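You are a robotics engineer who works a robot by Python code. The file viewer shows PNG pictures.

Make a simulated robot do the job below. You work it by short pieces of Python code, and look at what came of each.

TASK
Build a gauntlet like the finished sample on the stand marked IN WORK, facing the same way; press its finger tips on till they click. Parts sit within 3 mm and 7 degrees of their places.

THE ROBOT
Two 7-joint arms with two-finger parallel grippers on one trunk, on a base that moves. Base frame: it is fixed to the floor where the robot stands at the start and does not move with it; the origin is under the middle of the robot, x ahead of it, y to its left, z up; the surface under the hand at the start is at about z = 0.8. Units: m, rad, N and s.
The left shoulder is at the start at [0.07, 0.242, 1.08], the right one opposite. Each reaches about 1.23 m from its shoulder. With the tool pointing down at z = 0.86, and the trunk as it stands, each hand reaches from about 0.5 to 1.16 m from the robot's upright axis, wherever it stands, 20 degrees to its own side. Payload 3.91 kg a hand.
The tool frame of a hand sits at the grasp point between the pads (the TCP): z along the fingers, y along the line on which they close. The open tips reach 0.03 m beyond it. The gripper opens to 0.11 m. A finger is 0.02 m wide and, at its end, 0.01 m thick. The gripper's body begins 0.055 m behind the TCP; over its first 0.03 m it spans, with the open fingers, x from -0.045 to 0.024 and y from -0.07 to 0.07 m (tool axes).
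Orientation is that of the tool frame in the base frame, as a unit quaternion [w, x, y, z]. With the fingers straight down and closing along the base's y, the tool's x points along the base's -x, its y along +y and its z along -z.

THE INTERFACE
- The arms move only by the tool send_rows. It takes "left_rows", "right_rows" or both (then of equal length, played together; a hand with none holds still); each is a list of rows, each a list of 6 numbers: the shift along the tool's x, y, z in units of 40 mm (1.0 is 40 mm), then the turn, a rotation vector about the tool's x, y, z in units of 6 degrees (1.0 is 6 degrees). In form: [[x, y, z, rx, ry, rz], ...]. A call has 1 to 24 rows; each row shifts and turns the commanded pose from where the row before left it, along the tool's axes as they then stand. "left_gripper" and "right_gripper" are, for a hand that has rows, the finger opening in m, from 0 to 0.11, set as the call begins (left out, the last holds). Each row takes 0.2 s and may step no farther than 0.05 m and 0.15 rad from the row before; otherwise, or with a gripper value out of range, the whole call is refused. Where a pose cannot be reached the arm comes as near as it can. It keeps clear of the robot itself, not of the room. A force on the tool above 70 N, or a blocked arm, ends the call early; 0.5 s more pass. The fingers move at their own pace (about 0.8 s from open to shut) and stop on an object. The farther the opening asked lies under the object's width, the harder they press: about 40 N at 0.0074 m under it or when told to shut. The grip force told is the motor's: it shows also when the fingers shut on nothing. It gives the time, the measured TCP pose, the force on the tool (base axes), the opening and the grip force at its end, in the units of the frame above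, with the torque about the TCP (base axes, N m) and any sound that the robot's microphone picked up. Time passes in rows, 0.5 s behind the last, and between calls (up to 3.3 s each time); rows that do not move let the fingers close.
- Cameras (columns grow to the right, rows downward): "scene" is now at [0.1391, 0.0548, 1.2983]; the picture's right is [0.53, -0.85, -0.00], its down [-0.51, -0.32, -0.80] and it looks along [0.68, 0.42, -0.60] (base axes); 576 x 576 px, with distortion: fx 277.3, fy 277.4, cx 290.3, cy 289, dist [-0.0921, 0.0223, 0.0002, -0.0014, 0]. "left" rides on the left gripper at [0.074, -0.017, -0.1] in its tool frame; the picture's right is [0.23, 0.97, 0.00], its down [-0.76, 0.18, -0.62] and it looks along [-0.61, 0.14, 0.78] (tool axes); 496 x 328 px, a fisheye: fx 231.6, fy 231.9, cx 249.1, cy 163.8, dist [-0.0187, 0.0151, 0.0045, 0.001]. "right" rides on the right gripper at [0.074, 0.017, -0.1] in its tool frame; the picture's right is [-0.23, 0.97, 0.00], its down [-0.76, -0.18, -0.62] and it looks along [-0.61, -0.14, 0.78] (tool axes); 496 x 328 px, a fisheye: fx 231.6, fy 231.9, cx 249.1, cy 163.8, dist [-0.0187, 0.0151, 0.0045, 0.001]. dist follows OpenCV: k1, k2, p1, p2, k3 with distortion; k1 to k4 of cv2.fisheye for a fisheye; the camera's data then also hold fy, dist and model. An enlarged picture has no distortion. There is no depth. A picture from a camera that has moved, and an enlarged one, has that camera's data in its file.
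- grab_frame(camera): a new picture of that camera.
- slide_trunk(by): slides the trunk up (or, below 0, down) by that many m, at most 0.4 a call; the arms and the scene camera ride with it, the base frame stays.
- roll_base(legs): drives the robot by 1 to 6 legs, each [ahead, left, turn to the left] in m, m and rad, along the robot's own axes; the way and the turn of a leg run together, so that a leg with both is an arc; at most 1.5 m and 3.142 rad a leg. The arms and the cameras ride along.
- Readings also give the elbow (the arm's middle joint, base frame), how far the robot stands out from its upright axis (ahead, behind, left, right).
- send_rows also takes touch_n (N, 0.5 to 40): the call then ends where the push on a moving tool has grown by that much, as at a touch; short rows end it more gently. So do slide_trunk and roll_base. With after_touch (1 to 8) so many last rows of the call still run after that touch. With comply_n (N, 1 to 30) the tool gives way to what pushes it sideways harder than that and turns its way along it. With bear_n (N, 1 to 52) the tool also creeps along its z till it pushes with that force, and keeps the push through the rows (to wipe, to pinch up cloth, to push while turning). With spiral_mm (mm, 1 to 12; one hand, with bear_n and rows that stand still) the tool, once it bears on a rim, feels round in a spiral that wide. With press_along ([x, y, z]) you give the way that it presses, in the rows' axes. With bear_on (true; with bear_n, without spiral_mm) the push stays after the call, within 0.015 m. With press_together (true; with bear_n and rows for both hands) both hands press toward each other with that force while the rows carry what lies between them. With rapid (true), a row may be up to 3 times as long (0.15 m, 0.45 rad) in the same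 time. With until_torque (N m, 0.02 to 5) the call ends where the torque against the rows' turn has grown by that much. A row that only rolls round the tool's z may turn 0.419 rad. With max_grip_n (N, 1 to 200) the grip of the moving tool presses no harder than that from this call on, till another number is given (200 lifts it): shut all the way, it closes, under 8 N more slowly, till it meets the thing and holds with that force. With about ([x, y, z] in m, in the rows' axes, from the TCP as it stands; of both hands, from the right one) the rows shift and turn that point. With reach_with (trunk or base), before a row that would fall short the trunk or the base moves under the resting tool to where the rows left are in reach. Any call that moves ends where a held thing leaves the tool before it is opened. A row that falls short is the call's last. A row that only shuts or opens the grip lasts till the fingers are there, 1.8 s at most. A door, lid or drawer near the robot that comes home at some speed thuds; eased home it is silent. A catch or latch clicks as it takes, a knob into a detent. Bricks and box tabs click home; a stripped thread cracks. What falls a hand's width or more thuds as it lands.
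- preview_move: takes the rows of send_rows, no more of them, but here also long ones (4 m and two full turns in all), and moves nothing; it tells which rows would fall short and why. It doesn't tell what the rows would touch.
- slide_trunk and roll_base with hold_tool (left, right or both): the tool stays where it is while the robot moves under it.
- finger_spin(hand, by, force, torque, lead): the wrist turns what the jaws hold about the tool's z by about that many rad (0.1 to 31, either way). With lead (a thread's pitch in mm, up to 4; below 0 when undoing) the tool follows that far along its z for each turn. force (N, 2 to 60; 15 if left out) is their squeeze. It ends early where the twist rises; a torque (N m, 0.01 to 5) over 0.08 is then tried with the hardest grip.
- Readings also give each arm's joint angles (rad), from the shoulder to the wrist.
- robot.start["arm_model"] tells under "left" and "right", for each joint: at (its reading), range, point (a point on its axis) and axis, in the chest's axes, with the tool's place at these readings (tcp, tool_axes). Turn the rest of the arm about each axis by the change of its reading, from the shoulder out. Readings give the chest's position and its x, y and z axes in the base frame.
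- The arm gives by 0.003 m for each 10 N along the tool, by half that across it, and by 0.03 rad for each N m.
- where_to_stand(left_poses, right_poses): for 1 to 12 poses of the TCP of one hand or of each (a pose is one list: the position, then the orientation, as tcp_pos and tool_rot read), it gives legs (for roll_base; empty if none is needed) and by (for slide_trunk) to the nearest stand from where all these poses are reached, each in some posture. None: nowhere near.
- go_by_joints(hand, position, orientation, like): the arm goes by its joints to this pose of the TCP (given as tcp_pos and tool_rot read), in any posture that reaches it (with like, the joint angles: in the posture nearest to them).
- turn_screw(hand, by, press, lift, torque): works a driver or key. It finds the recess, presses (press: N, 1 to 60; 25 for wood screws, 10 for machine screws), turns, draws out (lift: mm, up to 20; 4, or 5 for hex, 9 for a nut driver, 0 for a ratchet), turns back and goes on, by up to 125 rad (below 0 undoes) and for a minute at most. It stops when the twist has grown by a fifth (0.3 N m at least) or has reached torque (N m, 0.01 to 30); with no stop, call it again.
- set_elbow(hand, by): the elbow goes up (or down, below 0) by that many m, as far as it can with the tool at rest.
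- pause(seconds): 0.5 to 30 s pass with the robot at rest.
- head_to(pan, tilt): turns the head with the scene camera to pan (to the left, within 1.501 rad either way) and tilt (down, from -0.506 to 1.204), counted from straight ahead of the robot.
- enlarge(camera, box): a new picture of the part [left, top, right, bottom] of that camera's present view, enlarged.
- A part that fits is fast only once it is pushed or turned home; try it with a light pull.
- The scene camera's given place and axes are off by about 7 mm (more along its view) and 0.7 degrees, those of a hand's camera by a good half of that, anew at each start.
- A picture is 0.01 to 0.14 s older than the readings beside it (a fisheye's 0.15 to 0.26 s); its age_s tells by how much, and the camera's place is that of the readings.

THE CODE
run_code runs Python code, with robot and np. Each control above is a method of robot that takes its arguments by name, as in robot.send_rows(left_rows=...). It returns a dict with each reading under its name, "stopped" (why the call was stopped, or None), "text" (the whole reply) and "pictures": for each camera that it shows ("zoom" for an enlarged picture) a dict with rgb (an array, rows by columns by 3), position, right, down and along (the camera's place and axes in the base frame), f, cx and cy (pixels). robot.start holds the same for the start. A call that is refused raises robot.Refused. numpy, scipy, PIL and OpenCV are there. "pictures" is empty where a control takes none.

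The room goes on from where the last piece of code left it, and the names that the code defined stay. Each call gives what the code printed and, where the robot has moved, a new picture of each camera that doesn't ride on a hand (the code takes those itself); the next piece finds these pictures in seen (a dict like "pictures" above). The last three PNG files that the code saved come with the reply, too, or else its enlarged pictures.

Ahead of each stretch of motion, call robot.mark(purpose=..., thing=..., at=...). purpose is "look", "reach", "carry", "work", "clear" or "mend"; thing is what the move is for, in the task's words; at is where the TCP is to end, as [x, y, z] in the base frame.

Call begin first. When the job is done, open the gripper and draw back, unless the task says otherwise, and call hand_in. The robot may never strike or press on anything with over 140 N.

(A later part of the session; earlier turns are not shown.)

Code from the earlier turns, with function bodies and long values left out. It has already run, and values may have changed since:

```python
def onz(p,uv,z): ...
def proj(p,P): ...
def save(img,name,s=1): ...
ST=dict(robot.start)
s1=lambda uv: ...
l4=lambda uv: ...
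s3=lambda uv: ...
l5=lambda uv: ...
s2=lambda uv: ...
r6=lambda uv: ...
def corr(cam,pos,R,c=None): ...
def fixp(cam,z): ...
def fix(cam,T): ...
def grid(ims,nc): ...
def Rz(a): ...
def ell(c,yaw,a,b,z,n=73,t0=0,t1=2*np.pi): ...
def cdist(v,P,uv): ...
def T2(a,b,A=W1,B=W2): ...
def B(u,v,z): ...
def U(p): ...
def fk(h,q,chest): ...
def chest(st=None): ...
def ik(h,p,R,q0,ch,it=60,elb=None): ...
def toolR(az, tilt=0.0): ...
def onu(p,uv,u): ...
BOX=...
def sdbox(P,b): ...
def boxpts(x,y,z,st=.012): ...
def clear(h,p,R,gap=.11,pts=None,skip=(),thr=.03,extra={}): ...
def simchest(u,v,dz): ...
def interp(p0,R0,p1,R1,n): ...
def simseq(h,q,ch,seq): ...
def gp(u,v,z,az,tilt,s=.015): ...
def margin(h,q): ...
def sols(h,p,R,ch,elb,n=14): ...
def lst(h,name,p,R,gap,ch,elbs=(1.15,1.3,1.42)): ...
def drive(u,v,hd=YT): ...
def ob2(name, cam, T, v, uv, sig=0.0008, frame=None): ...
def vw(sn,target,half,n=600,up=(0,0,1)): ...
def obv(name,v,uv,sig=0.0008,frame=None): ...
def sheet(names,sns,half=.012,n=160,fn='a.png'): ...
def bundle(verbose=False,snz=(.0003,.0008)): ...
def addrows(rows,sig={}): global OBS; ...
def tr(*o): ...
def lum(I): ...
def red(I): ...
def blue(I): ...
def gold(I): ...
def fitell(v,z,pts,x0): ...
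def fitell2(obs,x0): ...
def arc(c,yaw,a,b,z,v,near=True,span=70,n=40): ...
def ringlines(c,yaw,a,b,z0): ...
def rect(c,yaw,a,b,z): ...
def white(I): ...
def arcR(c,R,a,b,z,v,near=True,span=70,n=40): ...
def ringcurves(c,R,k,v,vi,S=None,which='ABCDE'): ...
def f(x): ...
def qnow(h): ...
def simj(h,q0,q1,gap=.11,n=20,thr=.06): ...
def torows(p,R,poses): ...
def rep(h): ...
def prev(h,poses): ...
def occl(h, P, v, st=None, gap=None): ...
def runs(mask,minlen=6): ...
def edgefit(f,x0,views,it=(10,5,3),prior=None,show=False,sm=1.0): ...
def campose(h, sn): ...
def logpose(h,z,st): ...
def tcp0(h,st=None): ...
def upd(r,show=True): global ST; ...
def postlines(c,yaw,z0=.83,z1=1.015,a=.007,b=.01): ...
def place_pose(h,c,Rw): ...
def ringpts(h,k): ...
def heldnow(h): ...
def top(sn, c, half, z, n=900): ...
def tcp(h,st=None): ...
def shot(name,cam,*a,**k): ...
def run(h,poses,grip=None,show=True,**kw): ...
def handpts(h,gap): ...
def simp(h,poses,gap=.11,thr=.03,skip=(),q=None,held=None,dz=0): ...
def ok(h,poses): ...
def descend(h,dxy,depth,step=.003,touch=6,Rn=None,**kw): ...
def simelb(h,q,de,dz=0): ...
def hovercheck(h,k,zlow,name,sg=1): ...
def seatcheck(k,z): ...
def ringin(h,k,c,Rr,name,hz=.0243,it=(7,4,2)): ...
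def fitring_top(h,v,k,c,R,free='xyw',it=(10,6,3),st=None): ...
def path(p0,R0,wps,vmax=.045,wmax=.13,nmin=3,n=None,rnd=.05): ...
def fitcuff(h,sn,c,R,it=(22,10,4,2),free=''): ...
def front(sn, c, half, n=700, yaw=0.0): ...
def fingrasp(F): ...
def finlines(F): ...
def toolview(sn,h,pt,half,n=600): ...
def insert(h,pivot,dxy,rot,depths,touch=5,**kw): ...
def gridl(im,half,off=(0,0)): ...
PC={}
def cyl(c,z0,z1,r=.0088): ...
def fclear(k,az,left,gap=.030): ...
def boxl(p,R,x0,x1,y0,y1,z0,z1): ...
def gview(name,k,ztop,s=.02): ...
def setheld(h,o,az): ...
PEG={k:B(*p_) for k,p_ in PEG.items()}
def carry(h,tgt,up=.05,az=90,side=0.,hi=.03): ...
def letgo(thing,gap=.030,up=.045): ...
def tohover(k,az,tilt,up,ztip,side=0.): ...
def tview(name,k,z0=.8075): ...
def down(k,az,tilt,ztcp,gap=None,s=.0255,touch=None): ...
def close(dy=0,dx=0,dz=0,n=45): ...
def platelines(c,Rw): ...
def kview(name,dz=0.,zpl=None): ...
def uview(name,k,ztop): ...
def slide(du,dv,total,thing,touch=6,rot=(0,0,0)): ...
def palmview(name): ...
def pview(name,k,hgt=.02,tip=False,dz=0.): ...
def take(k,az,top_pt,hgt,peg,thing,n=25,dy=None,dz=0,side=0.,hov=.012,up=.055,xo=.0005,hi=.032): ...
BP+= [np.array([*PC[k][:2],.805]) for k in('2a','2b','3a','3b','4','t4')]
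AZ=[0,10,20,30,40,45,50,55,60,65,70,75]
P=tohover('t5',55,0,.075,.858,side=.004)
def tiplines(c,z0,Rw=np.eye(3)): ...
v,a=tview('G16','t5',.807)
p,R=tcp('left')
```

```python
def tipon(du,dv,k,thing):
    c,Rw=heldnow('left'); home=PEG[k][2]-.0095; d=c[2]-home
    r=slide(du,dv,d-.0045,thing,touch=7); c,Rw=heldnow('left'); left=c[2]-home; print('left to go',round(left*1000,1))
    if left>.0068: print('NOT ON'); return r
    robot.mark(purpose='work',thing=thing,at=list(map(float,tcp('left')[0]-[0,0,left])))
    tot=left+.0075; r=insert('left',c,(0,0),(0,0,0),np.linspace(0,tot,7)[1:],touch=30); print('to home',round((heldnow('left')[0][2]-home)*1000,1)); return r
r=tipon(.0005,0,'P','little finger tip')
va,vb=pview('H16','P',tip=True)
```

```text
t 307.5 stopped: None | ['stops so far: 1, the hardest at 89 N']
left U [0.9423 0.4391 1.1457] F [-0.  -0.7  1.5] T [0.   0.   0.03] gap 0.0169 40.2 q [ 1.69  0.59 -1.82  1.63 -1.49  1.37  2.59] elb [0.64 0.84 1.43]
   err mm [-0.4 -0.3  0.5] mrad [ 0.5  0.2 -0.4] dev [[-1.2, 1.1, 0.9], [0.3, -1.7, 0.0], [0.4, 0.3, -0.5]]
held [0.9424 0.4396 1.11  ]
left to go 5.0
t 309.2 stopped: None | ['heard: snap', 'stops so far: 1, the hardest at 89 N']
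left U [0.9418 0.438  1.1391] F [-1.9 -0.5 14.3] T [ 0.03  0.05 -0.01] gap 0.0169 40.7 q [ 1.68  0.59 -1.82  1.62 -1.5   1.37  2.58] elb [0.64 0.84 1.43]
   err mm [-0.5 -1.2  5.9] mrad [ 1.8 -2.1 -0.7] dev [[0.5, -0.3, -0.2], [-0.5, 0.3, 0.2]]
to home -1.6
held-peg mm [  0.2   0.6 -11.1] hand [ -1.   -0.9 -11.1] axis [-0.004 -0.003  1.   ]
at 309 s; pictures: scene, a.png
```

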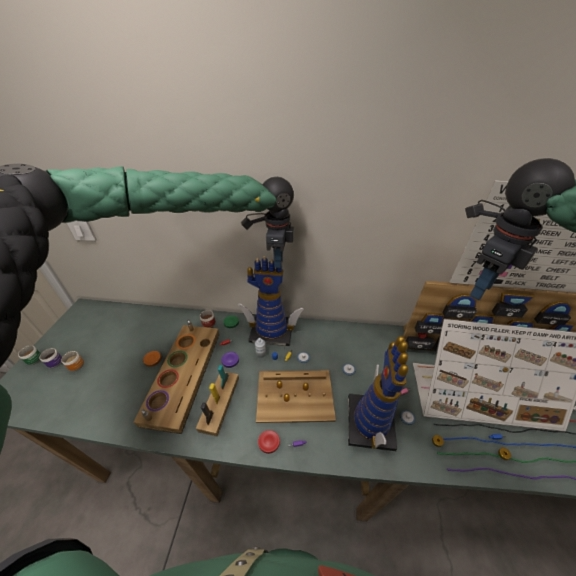

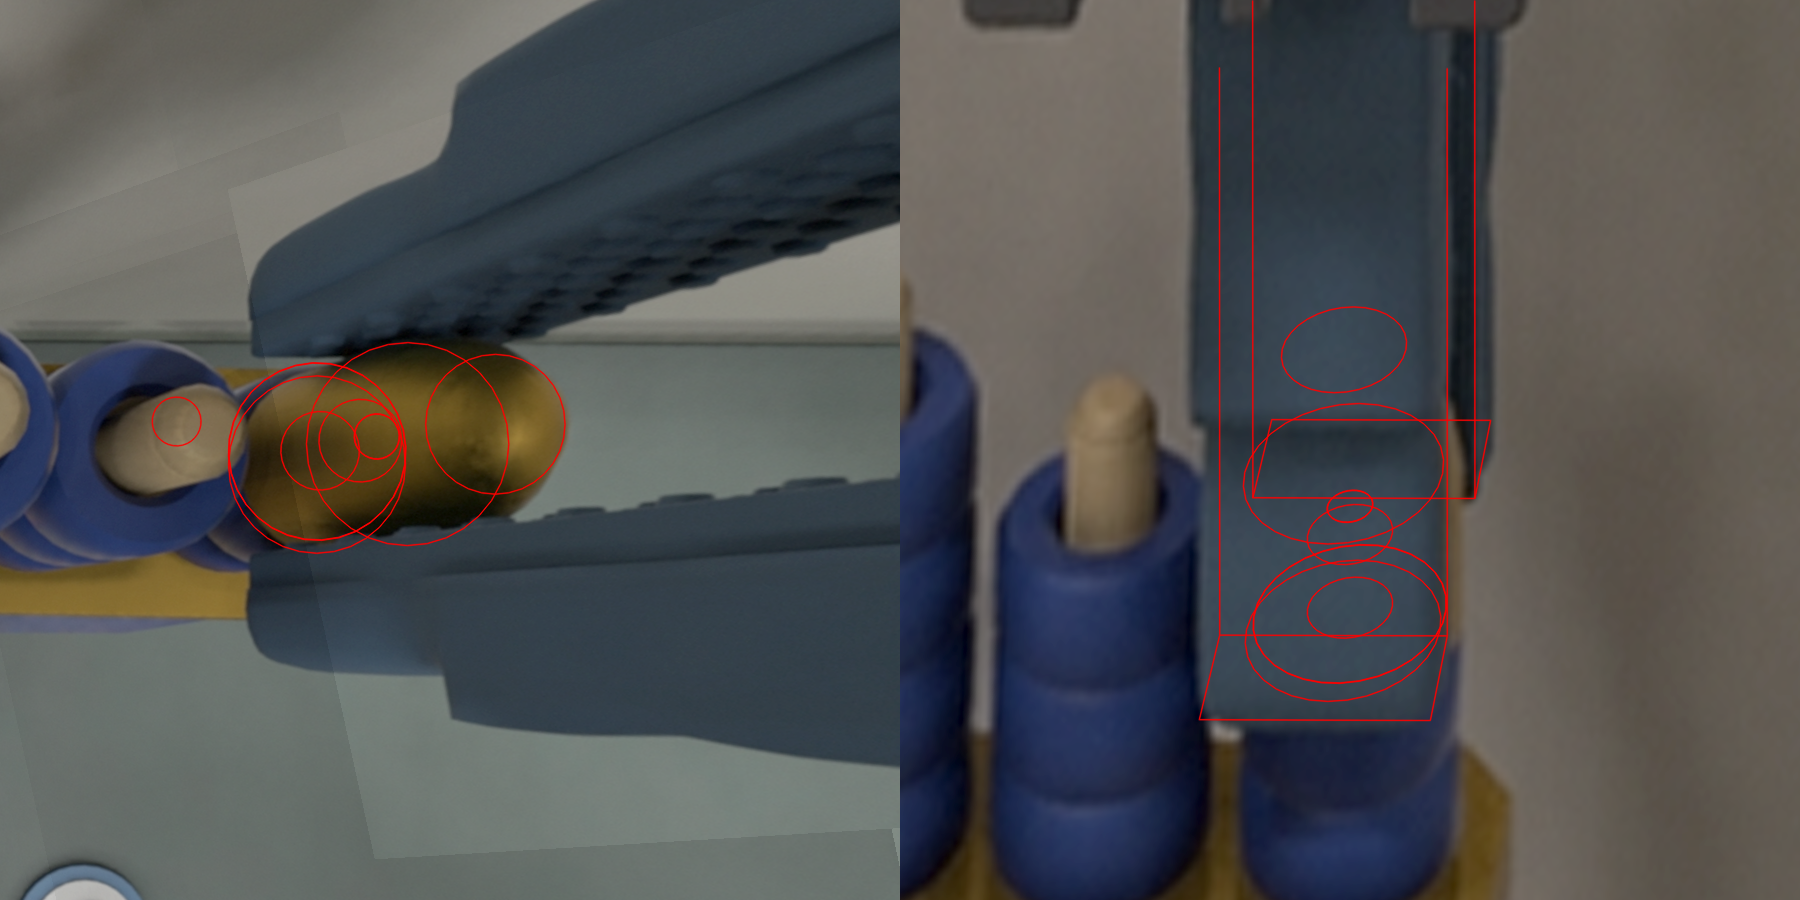

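```python
def pull():
    p,R=tcp('left'); z=ST['left_ft_force'][2]*.00036+.002
    r=run('left',[(p+[0,0,z*t],R) for t in(.5,.85,1,1,1)]); print('pull',r.get('left_mean force')); return r
r=pull(); fz=r['left_mean force'][2] if 'left_mean force' in r else r['left_ft_force'][2]
if fz<-.6:
    letgo('little finger tip',up=.06); BOX['pegs']=(.932,.952,.428,.514,1.076,1.134)
    P=tohover('t3',70,0,.07,.858,side=-.002)
    simp('left',P,gap=.03,skip=('tray',)); assert ok('left',P)
    robot.mark(purpose='reach',thing='ring finger tip',at=list(map(float,P[-1][0])))
    r=run('left',P)
    v,a=tview('G17','t3',.807); save(np.hstack([a,palmview('Q11')]),'a.png')
else: va,vb=pview('H17','P',tip=True)
```

```text
t 310.3 stopped: None | ['stops so far: 1, the hardest at 89 N']
left U [0.9412 0.4391 1.139 ] F [ 0.2  0.5 -2. ] T [-0.04  0.    0.02] gap 0.0169 39.6 q [ 1.68  0.59 -1.82  1.63 -1.5   1.37  2.59] elb [0.64 0.84 1.43]
   err mm [-0.6  1.1 -7.3] mrad [-1.7  2.3 -0.1] dev [[-0.0, 0.3, -0.1], [0.0, -0.3, 0.1]]
pull [0.22, -0.29, -0.52]
held-peg mm [ -0.5   1.7 -11.2] hand [ -1.7   0.2 -11.2] axis [-0.002 -0.002  1.   ]
at 310 s; pictures: scene, a.png
```

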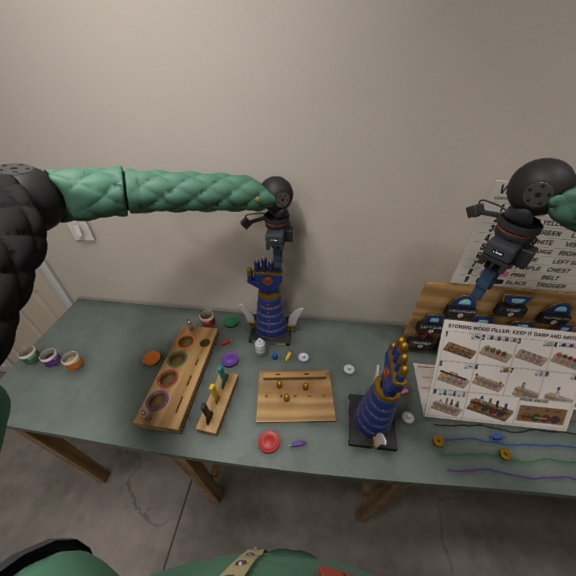

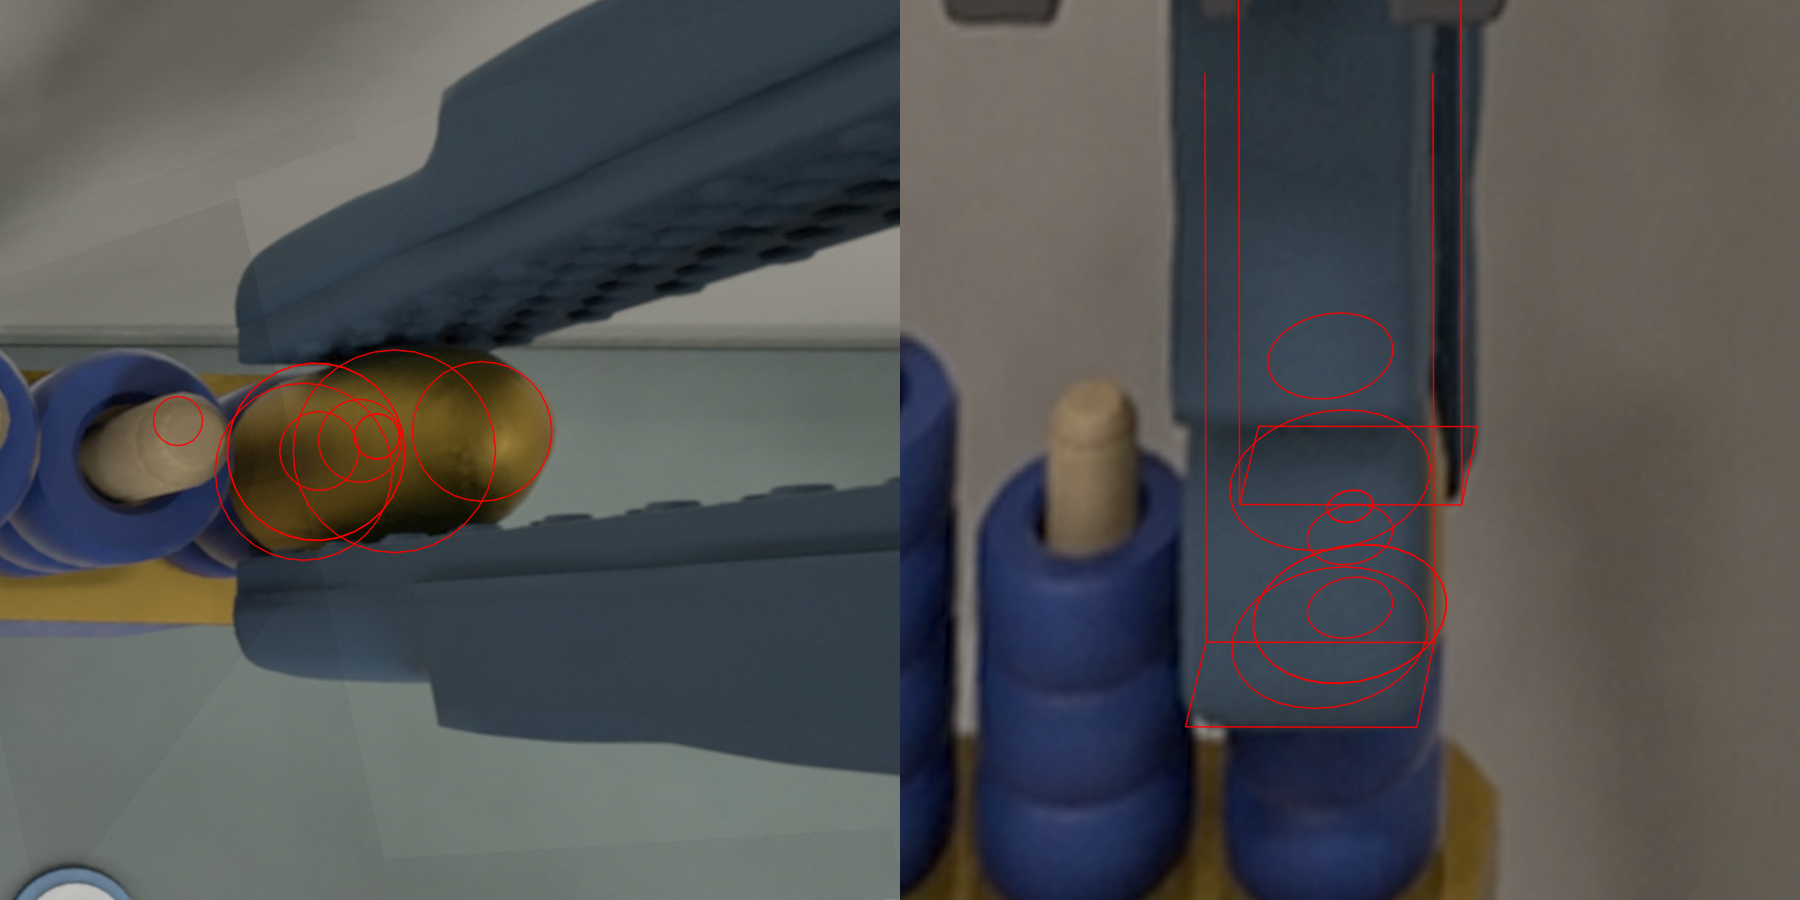

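```python
def nexttip(prev,k,az,thing,gname,qname,side=0.):
    letgo(prev,up=.06)
    P=tohover(k,az,0,.07,.858,side=side)
    simp('left',P,gap=.03,skip=('tray',)); assert ok('left',P)
    robot.mark(purpose='reach',thing=thing,at=list(map(float,P[-1][0])))
    r=run('left',P)
    v,a=tview(gname,k,.807); save(np.hstack([a,palmview(qname)]),'a.png'); print(proj(v,np.array([*PC[k][:2],.807]))); return v
v=nexttip('little finger tip','t3',70,'ring finger tip','G17','Q11',side=-.002)
```

```text
t 311.4 stopped: None | ['stops so far: 1, the hardest at 89 N']
left U [0.9415 0.4394 1.1393] F [ 0.2  0.9 -0.4] T [ 0.03  0.01 -0.03] gap 0.0302 0.0 q [ 1.68  0.59 -1.82  1.63 -1.5   1.37  2.59] elb [0.64 0.84 1.43]
   err mm [0.3 0.3 0.4] mrad [-0.4  0.3  0.7] dev [[-0.8, 0.5, -0.2], [1.4, 0.0, 0.9], [-0.3, -0.3, -0.4]]
14 rows; q [ 1.41  0.58 -2.05  2.03 -1.98  1.14  2.8 ] margin 0.2 q6min 1.14 elb [0.64 0.83 1.3 ] {'fing-pegs': (5, 0), 'body-wall': (29, 0)}
t 314.7 stopped: None | ['stops so far: 1, the hardest at 89 N']
left U [0.6711 0.3822 0.8813] F [ 0.3 -0.5 -0.4] T [ 0.02 -0.01  0.01] gap 0.0302 0.1 q [ 1.41  0.57 -2.05  2.04 -1.99  1.15  2.82] elb [0.64 0.83 1.29]
   err mm [ 0.5 -1.6 -0.7] mrad [ 1.5 -1.8  1.3] dev [[-0.0, 0.0, -0.4], [0.5, -1.6, -0.4], [-0.5, 1.6, 0.7]]
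[317.2381 369.6805]
at 315 s; pictures: scene, a.png
```

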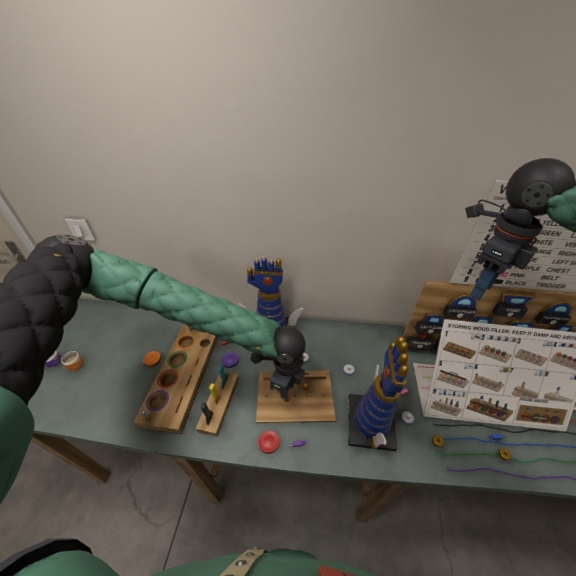

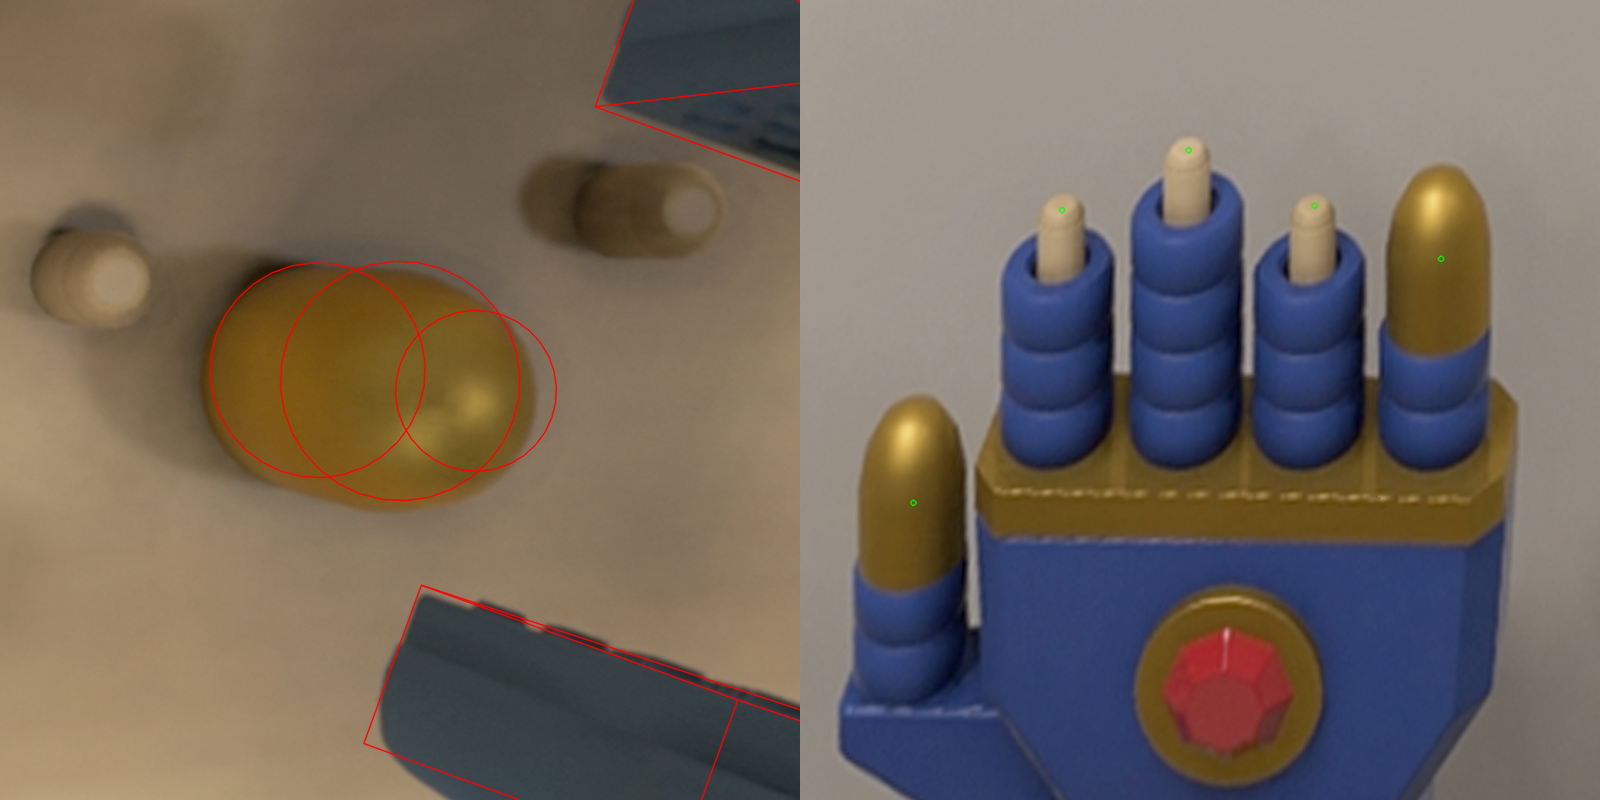

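```python
def tipdown(k,az,uv,name):
    global v
    PC[k]=onz(v,uv,.807); r=down(k,az,0,.8425)
    v,a=tview(name,k,.807); save(a,'a.png')
    p,R=tcp('left'); print('in tool',np.round(R.T@(PC[k]-p)*1000,1), proj(v,PC[k]))
tipdown('t3',70,(311,377),'G18')
```

```text
t 316.4 stopped: None | ['stops so far: 1, the hardest at 89 N']
left U [0.67   0.3846 0.8429] F [ 0.4  0.3 -0.3] T [ 0.04  0.01 -0.01] gap 0.0302 0.1 q [ 1.37  0.56 -2.07  2.   -2.03  1.11  2.82] elb [0.64 0.82 1.27]
   err mm [0.  0.3 0.4] mrad [ 0.9 -1.6  1.3] dev [[-0.2, 0.5, 1.2], [0.3, 0.1, -0.3], [-0.0, -0.3, -0.4]]
in tool [-0.3  0.  35.9] [317.2374 369.6823]
at 316 s; pictures: scene, a.png
```

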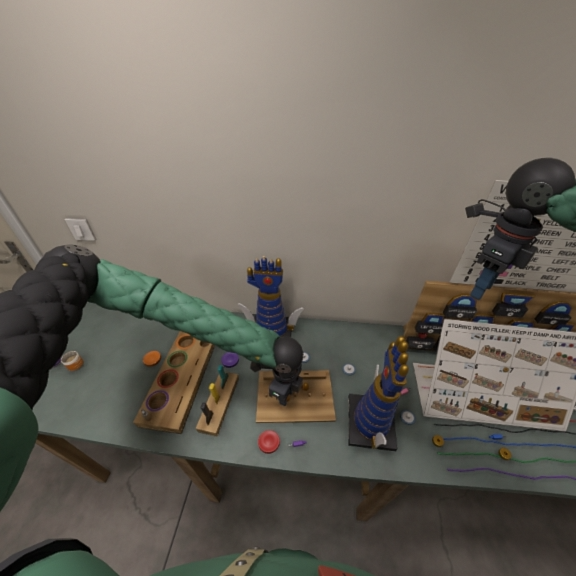

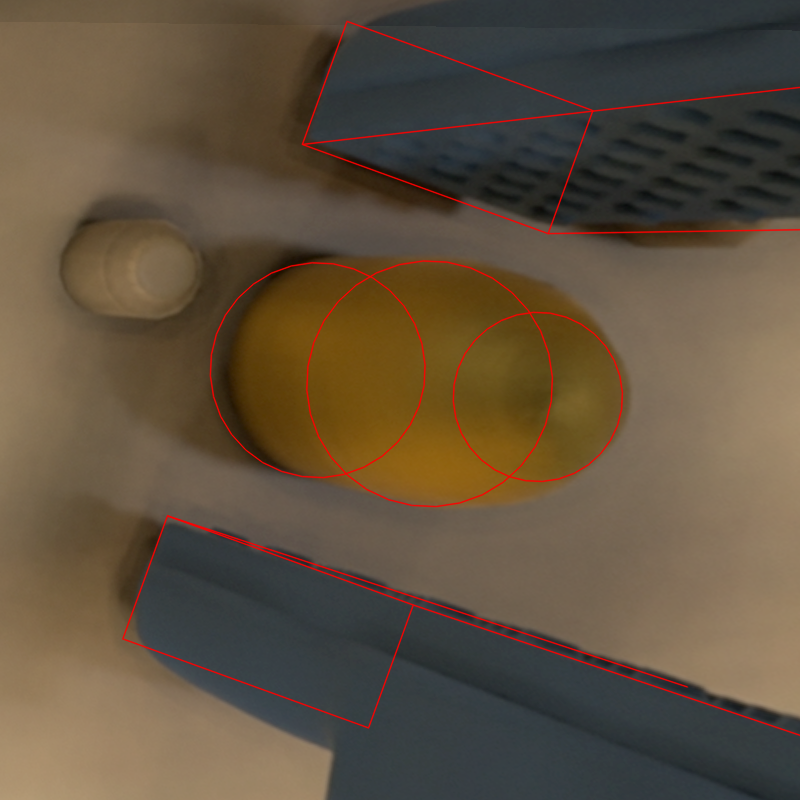

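```python
BOX['pegs']=(.932,.952,.428,.514,1.076,1.134)
r=take('t3',70,onz(v,(336,367),.807),0,'R','ring finger tip',n=45,hov=.013,hi=.036,xo=0)
va,vb=pview('H18','R',tip=True)
```

```text
in tool [-1.7  0.8 35.9]
t 317.4 stopped: None | ['stops so far: 1, the hardest at 89 N']
left U [0.67   0.3828 0.8432] F [ 0.1  0.5 -0.1] T [ 0.03 -0.01  0.01] gap 0.0168 40.2 q [ 1.36  0.56 -2.07  2.   -2.04  1.11  2.82] elb [0.63 0.83 1.27]
   err mm [-0.2  0.1  0.3] mrad [-3.3 -0.9  1.1] dev [[-0.4, -0.3, 0.5], [0.0, 0.4, 0.2], [0.2, -0.1, -0.3]]
14 rows; q [ 1.72  0.62 -1.83  1.62 -1.46  1.39  2.54] margin 0.2 q6min 1.11 elb [0.63 0.85 1.45] {'fing-table': (28, 0), 'fing-pegs': (9, 13), 'body-wall': (28, 13)}
t 320.6 stopped: None | ['stops so far: 1, the hardest at 89 N']
left U [0.9425 0.4622 1.1721] F [ 0.9  0.6 -0.2] T [-0.04  0.   -0.03] gap 0.0168 40.4 q [ 1.73  0.63 -1.82  1.65 -1.46  1.4   2.56] elb [0.63 0.86 1.45]
   err mm [ 0.2  1.1 -0.8] mrad [-1.7  1.5 -3.3] dev [[-0.2, 0.4, 0.2], [0.4, 0.7, -1.0], [-0.2, -1.1, 0.8]]
held-peg mm [ 1.   2.1 12.2] hand [-0.2  0.6 12.2] axis [0.001 0.002 1.   ]
at 321 s; pictures: scene, a.png
```

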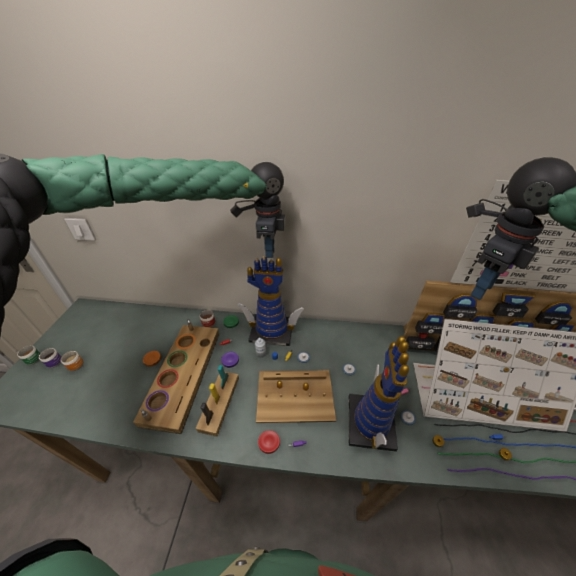

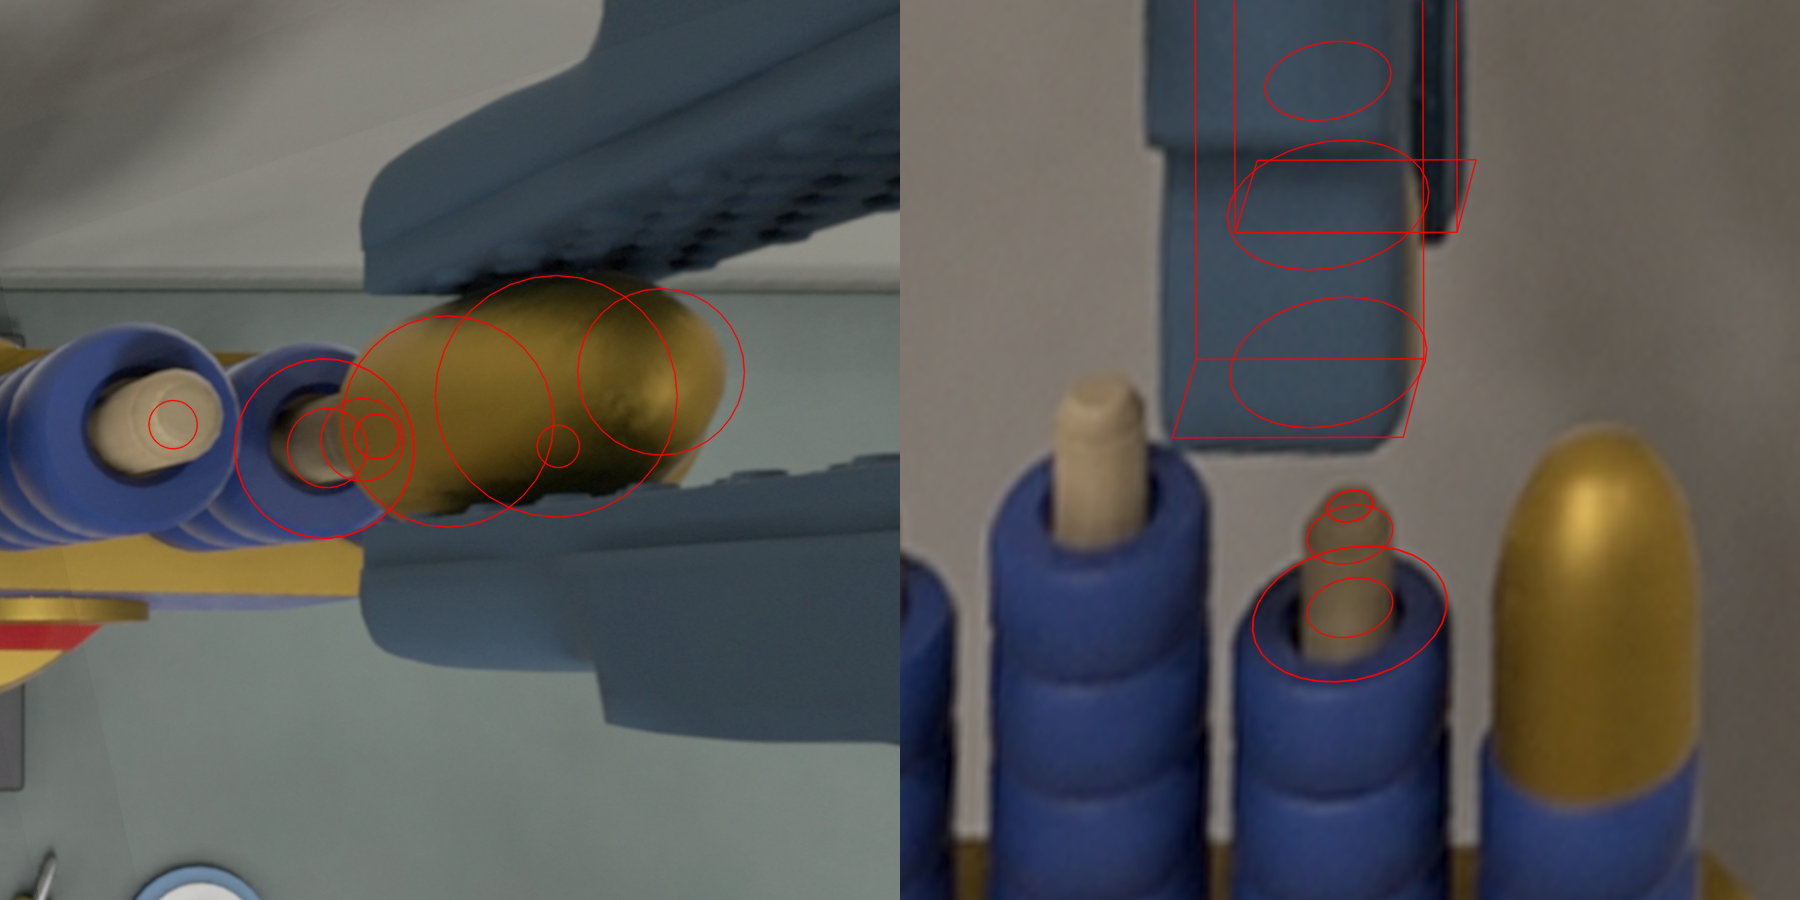

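```python
r=tipon(.0005,-.002,'R','ring finger tip')
snap='snap' in r['text']; print('snap',snap)
if snap: r=pull()
va,vb=pview('H19','R',tip=True)
```

```text
t 321.8 stopped: None | ['stops so far: 1, the hardest at 89 N']
left U [0.9432 0.4599 1.1559] F [0.  0.  3.1] T [0.03 0.02 0.05] gap 0.0168 40.3 q [ 1.71  0.62 -1.83  1.64 -1.47  1.38  2.56] elb [0.63 0.85 1.44]
   err mm [ 0.3 -0.3  1. ] mrad [ 0.2 -0.  -1.8] dev [[0.1, -0.9, 0.6], [0.4, 0.4, 1.3], [-0.3, 0.3, -1.0]]
held [0.9433 0.4598 1.1199]
left to go 5.5
t 323.3 stopped: None | ['heard: snap', 'stops so far: 1, the hardest at 89 N']
left U [0.944  0.4579 1.1501] F [-3.1  2.5 18.3] T [0.16 0.11 0.01] gap 0.0168 40.3 q [ 1.7   0.62 -1.83  1.63 -1.48  1.38  2.56] elb [0.63 0.85 1.44]
   err mm [ 0.7 -2.   7.3] mrad [ 2.8  2.1 -2.1] dev [[-0.5, 0.3, 0.4], [0.5, -0.3, -0.4]]
to home -0.2
snap True
t 324.4 stopped: None | ['stops so far: 1, the hardest at 89 N']
left U [0.9439 0.4581 1.1505] F [-0.4  0.8 -1.1] T [0.04 0.01 0.  ] gap 0.0168 40.5 q [ 1.7   0.62 -1.83  1.63 -1.48  1.38  2.56] elb [0.63 0.85 1.43]
   err mm [-0.1  0.2 -8.2] mrad [-2.   0.6 -0. ] dev [[-0.1, -0.2, 0.7], [0.1, 0.2, -0.7]]
pull [-1.03, 1.04, -0.74]
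held-peg mm [ 2.3 -1.9 -9.4] hand [ 1.1 -3.4 -9.4] axis [0.004 0.001 1.   ]
at 324 s; pictures: scene, a.png
```

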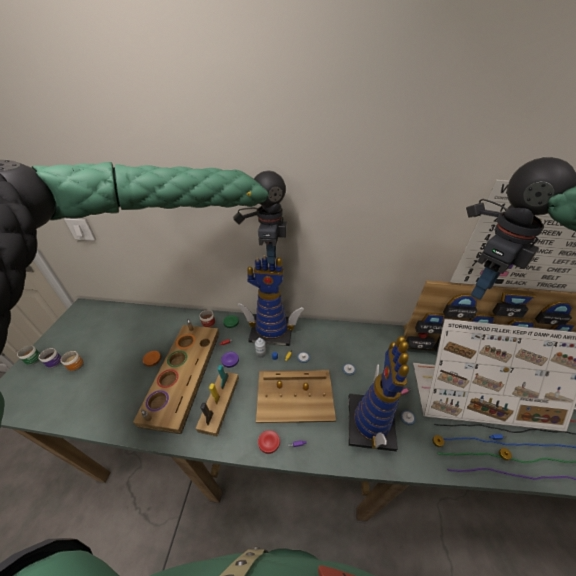

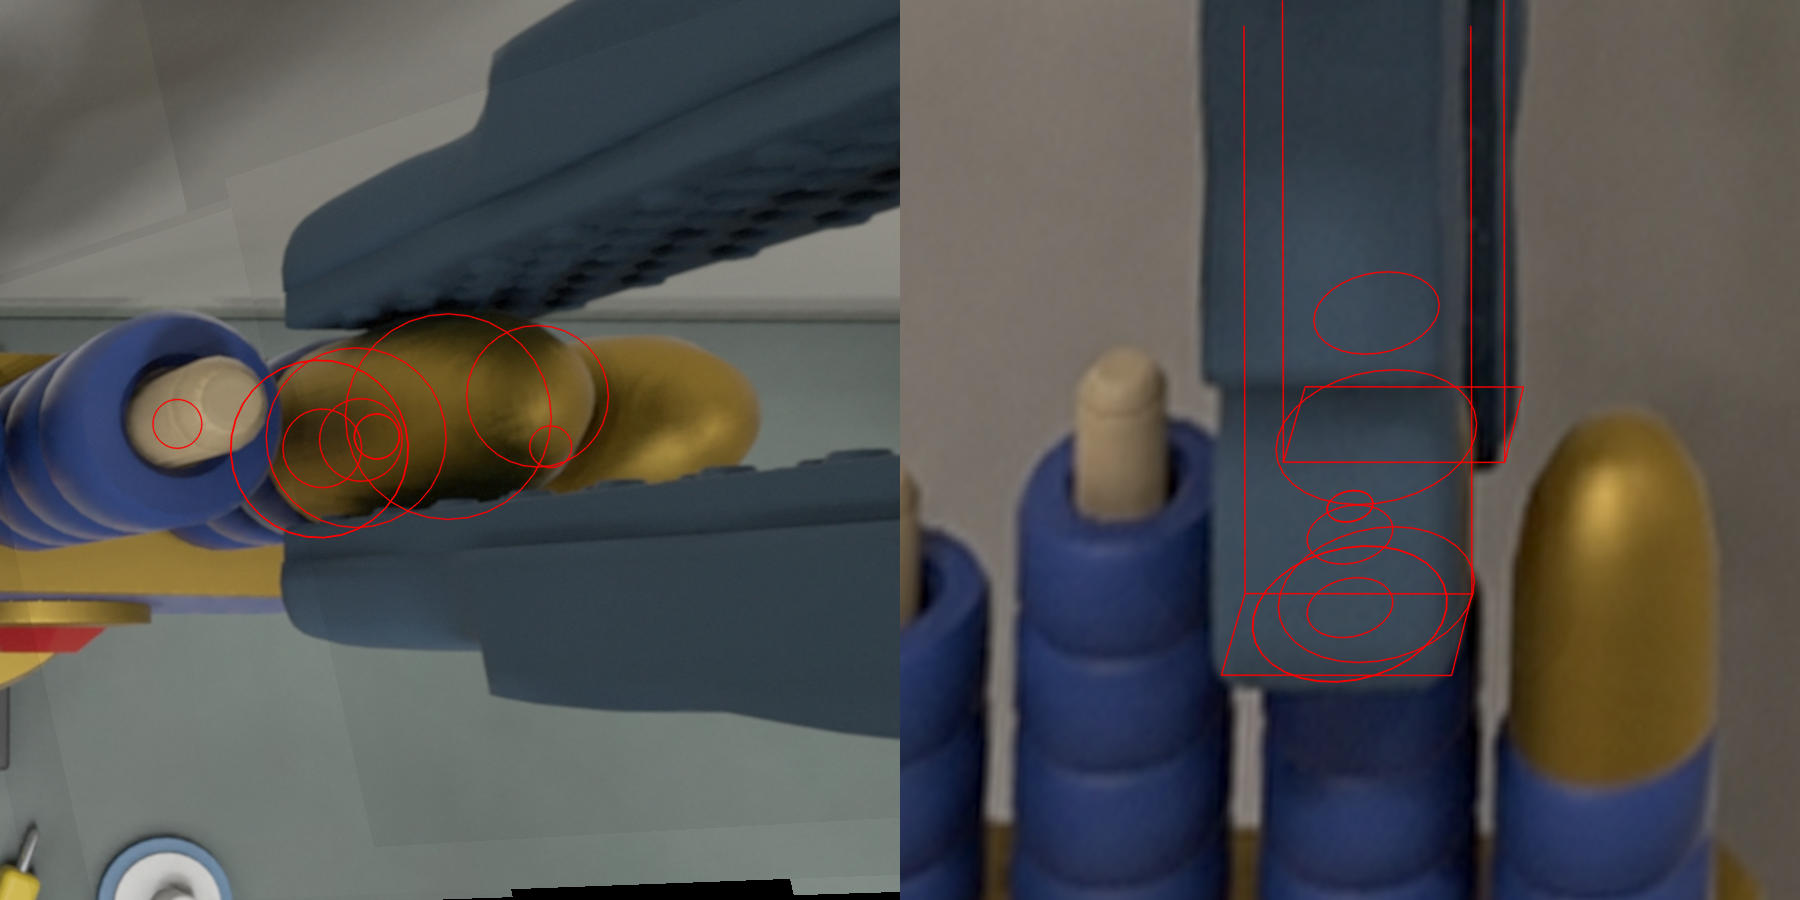

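```python
BOX['pegs']=(.932,.952,.428,.514,1.076,1.142)
v=nexttip('ring finger tip','t2',30,'index finger tip','G19','Q12')
```

```text
t 325.0 stopped: None | ['stops so far: 1, the hardest at 89 N']
left U [0.9445 0.4582 1.1508] F [0.5 0.8 0.6] T [ 0.01 -0.01  0.03] gap 0.0308 0.1 q [ 1.7   0.62 -1.83  1.63 -1.48  1.38  2.56] elb [0.63 0.85 1.44]
   err mm [0.6 0.1 0.3] mrad [1.1 0.8 0. ] dev [[-0.8, 0.5, -0.6], [2.0, -0.3, 1.1], [-0.6, -0.1, -0.3]]
15 rows; q [ 1.42  0.47 -2.02  1.91 -1.9   1.13  2.07] margin 0.47 q6min 1.13 elb [0.67 0.77 1.3 ] {'fing-pegs': (2, 0), 'body-wall': (25, 0)}
t 328.5 stopped: None | ['stops so far: 1, the hardest at 89 N']
left U [0.7143 0.3282 0.881 ] F [ 0.5 -0.2  0.1] T [ 0.03 -0.   -0.02] gap 0.0308 0.0 q [ 1.42  0.46 -2.03  1.92 -1.91  1.13  2.1 ] elb [0.66 0.78 1.3 ]
   err mm [ 0.3 -1.  -1. ] mrad [ 0.2 -2.6  5.3] dev [[-0.4, 0.7, -0.2], [0.7, -1.7, -0.8], [-0.3, 1.0, 1.0]]
[355.3524 323.954 ]
at 328 s; pictures: scene, a.png
```

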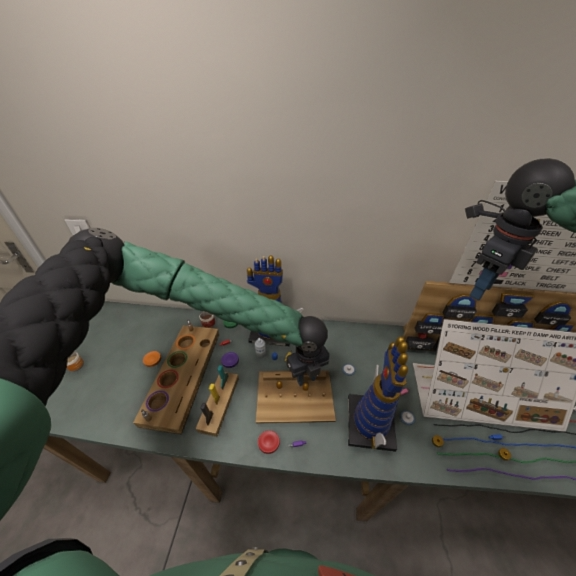

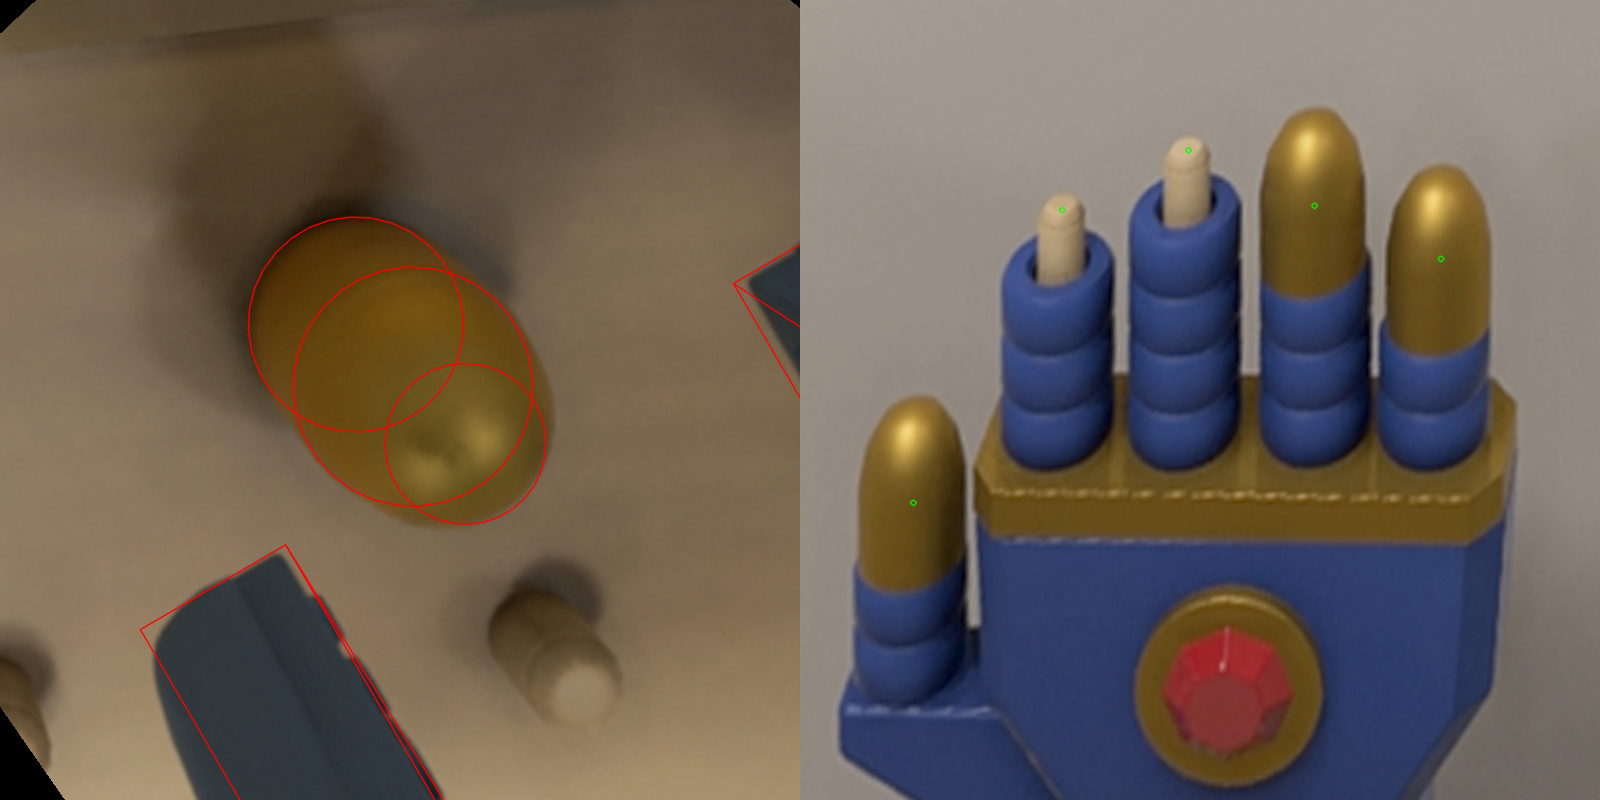

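```python
tipdown('t2',30,(358,326),'G20')
```

```text
t 329.9 stopped: None | ['stops so far: 1, the hardest at 89 N']
left U [0.7142 0.3285 0.8426] F [-0.8  0.4  0.8] T [ 0.03 -0.    0.02] gap 0.0308 0.1 q [ 1.38  0.44 -2.05  1.87 -1.95  1.1   2.08] elb [0.66 0.77 1.28]
   err mm [ 0.4 -0.5  0.1] mrad [-0.4 -0.8 -0.8] dev [[0.3, -0.7, 0.7], [0.4, -0.3, -0.5], [-0.4, 0.5, -0.1]]
in tool [-0.1 -0.6 35.6] [355.8073 323.6897]
at 330 s; pictures: scene, a.png
```

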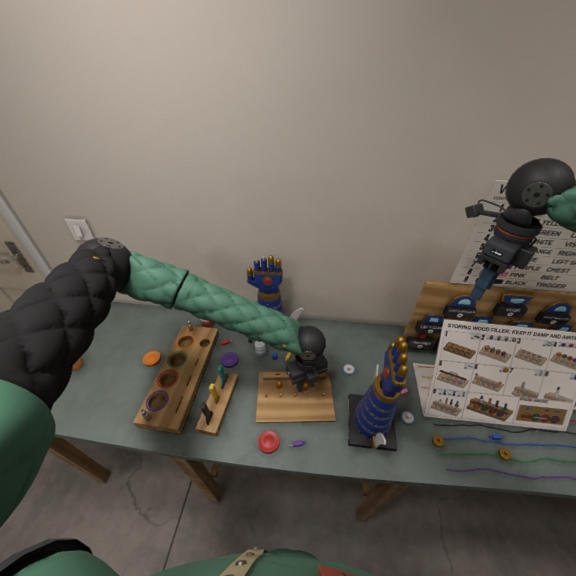

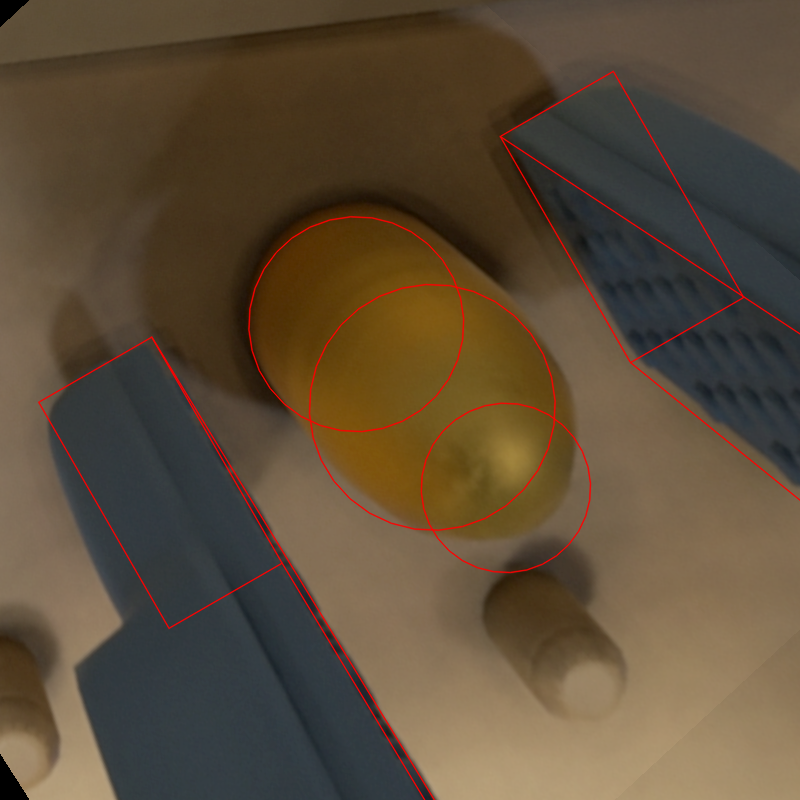

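```python
r=take('t2',30,onz(v,(358,313),.806),0,'I','index finger tip',n=45,hov=.013,hi=.036,xo=0,dz=-.001,side=.006)
va,vb=pview('H20','I',tip=True)
```

```text
in tool [-0.   0.1 36.6]
t 331.0 stopped: None | ['stops so far: 1, the hardest at 89 N']
left U [0.7139 0.3289 0.8417] F [-0.1  0.   0.2] T [-0.    0.02 -0.04] gap 0.0172 39.7 q [ 1.38  0.44 -2.05  1.87 -1.95  1.1   2.08] elb [0.66 0.77 1.27]
   err mm [-0.3  0.4  0.1] mrad [ 0.7 -0.7 -0.2] dev [[-1.0, 0.4, 0.5], [0.4, 0.5, -0.4], [0.3, -0.4, -0.1]]
15 rows; q [ 1.72  0.69 -1.83  1.63 -1.46  1.39  2.49] margin 0.49 q6min 1.1 elb [0.61 0.87 1.45] {'fing-table': (26, 0), 'fing-pegs': (0, 14), 'body-wall': (28, 14)}
t 334.6 stopped: None | ['stops so far: 1, the hardest at 89 N']
left U [0.9428 0.5061 1.1714] F [-1.  -0.5  0.2] T [ 0.01 -0.01 -0.02] gap 0.0172 40.2 q [ 1.73  0.69 -1.83  1.65 -1.47  1.4   2.5 ] elb [0.61 0.89 1.45]
   err mm [ 0.7  1.1 -0.6] mrad [-1.9  1.2 -1.9] dev [[0.7, 0.6, -0.1], [0.1, 0.5, -0.6], [-0.7, -1.1, 0.6]]
held-peg mm [ 1.5  2.1 12.4] hand [ 0.3  0.6 12.4] axis [0.001 0.002 1.   ]
at 335 s; pictures: scene, a.png
```

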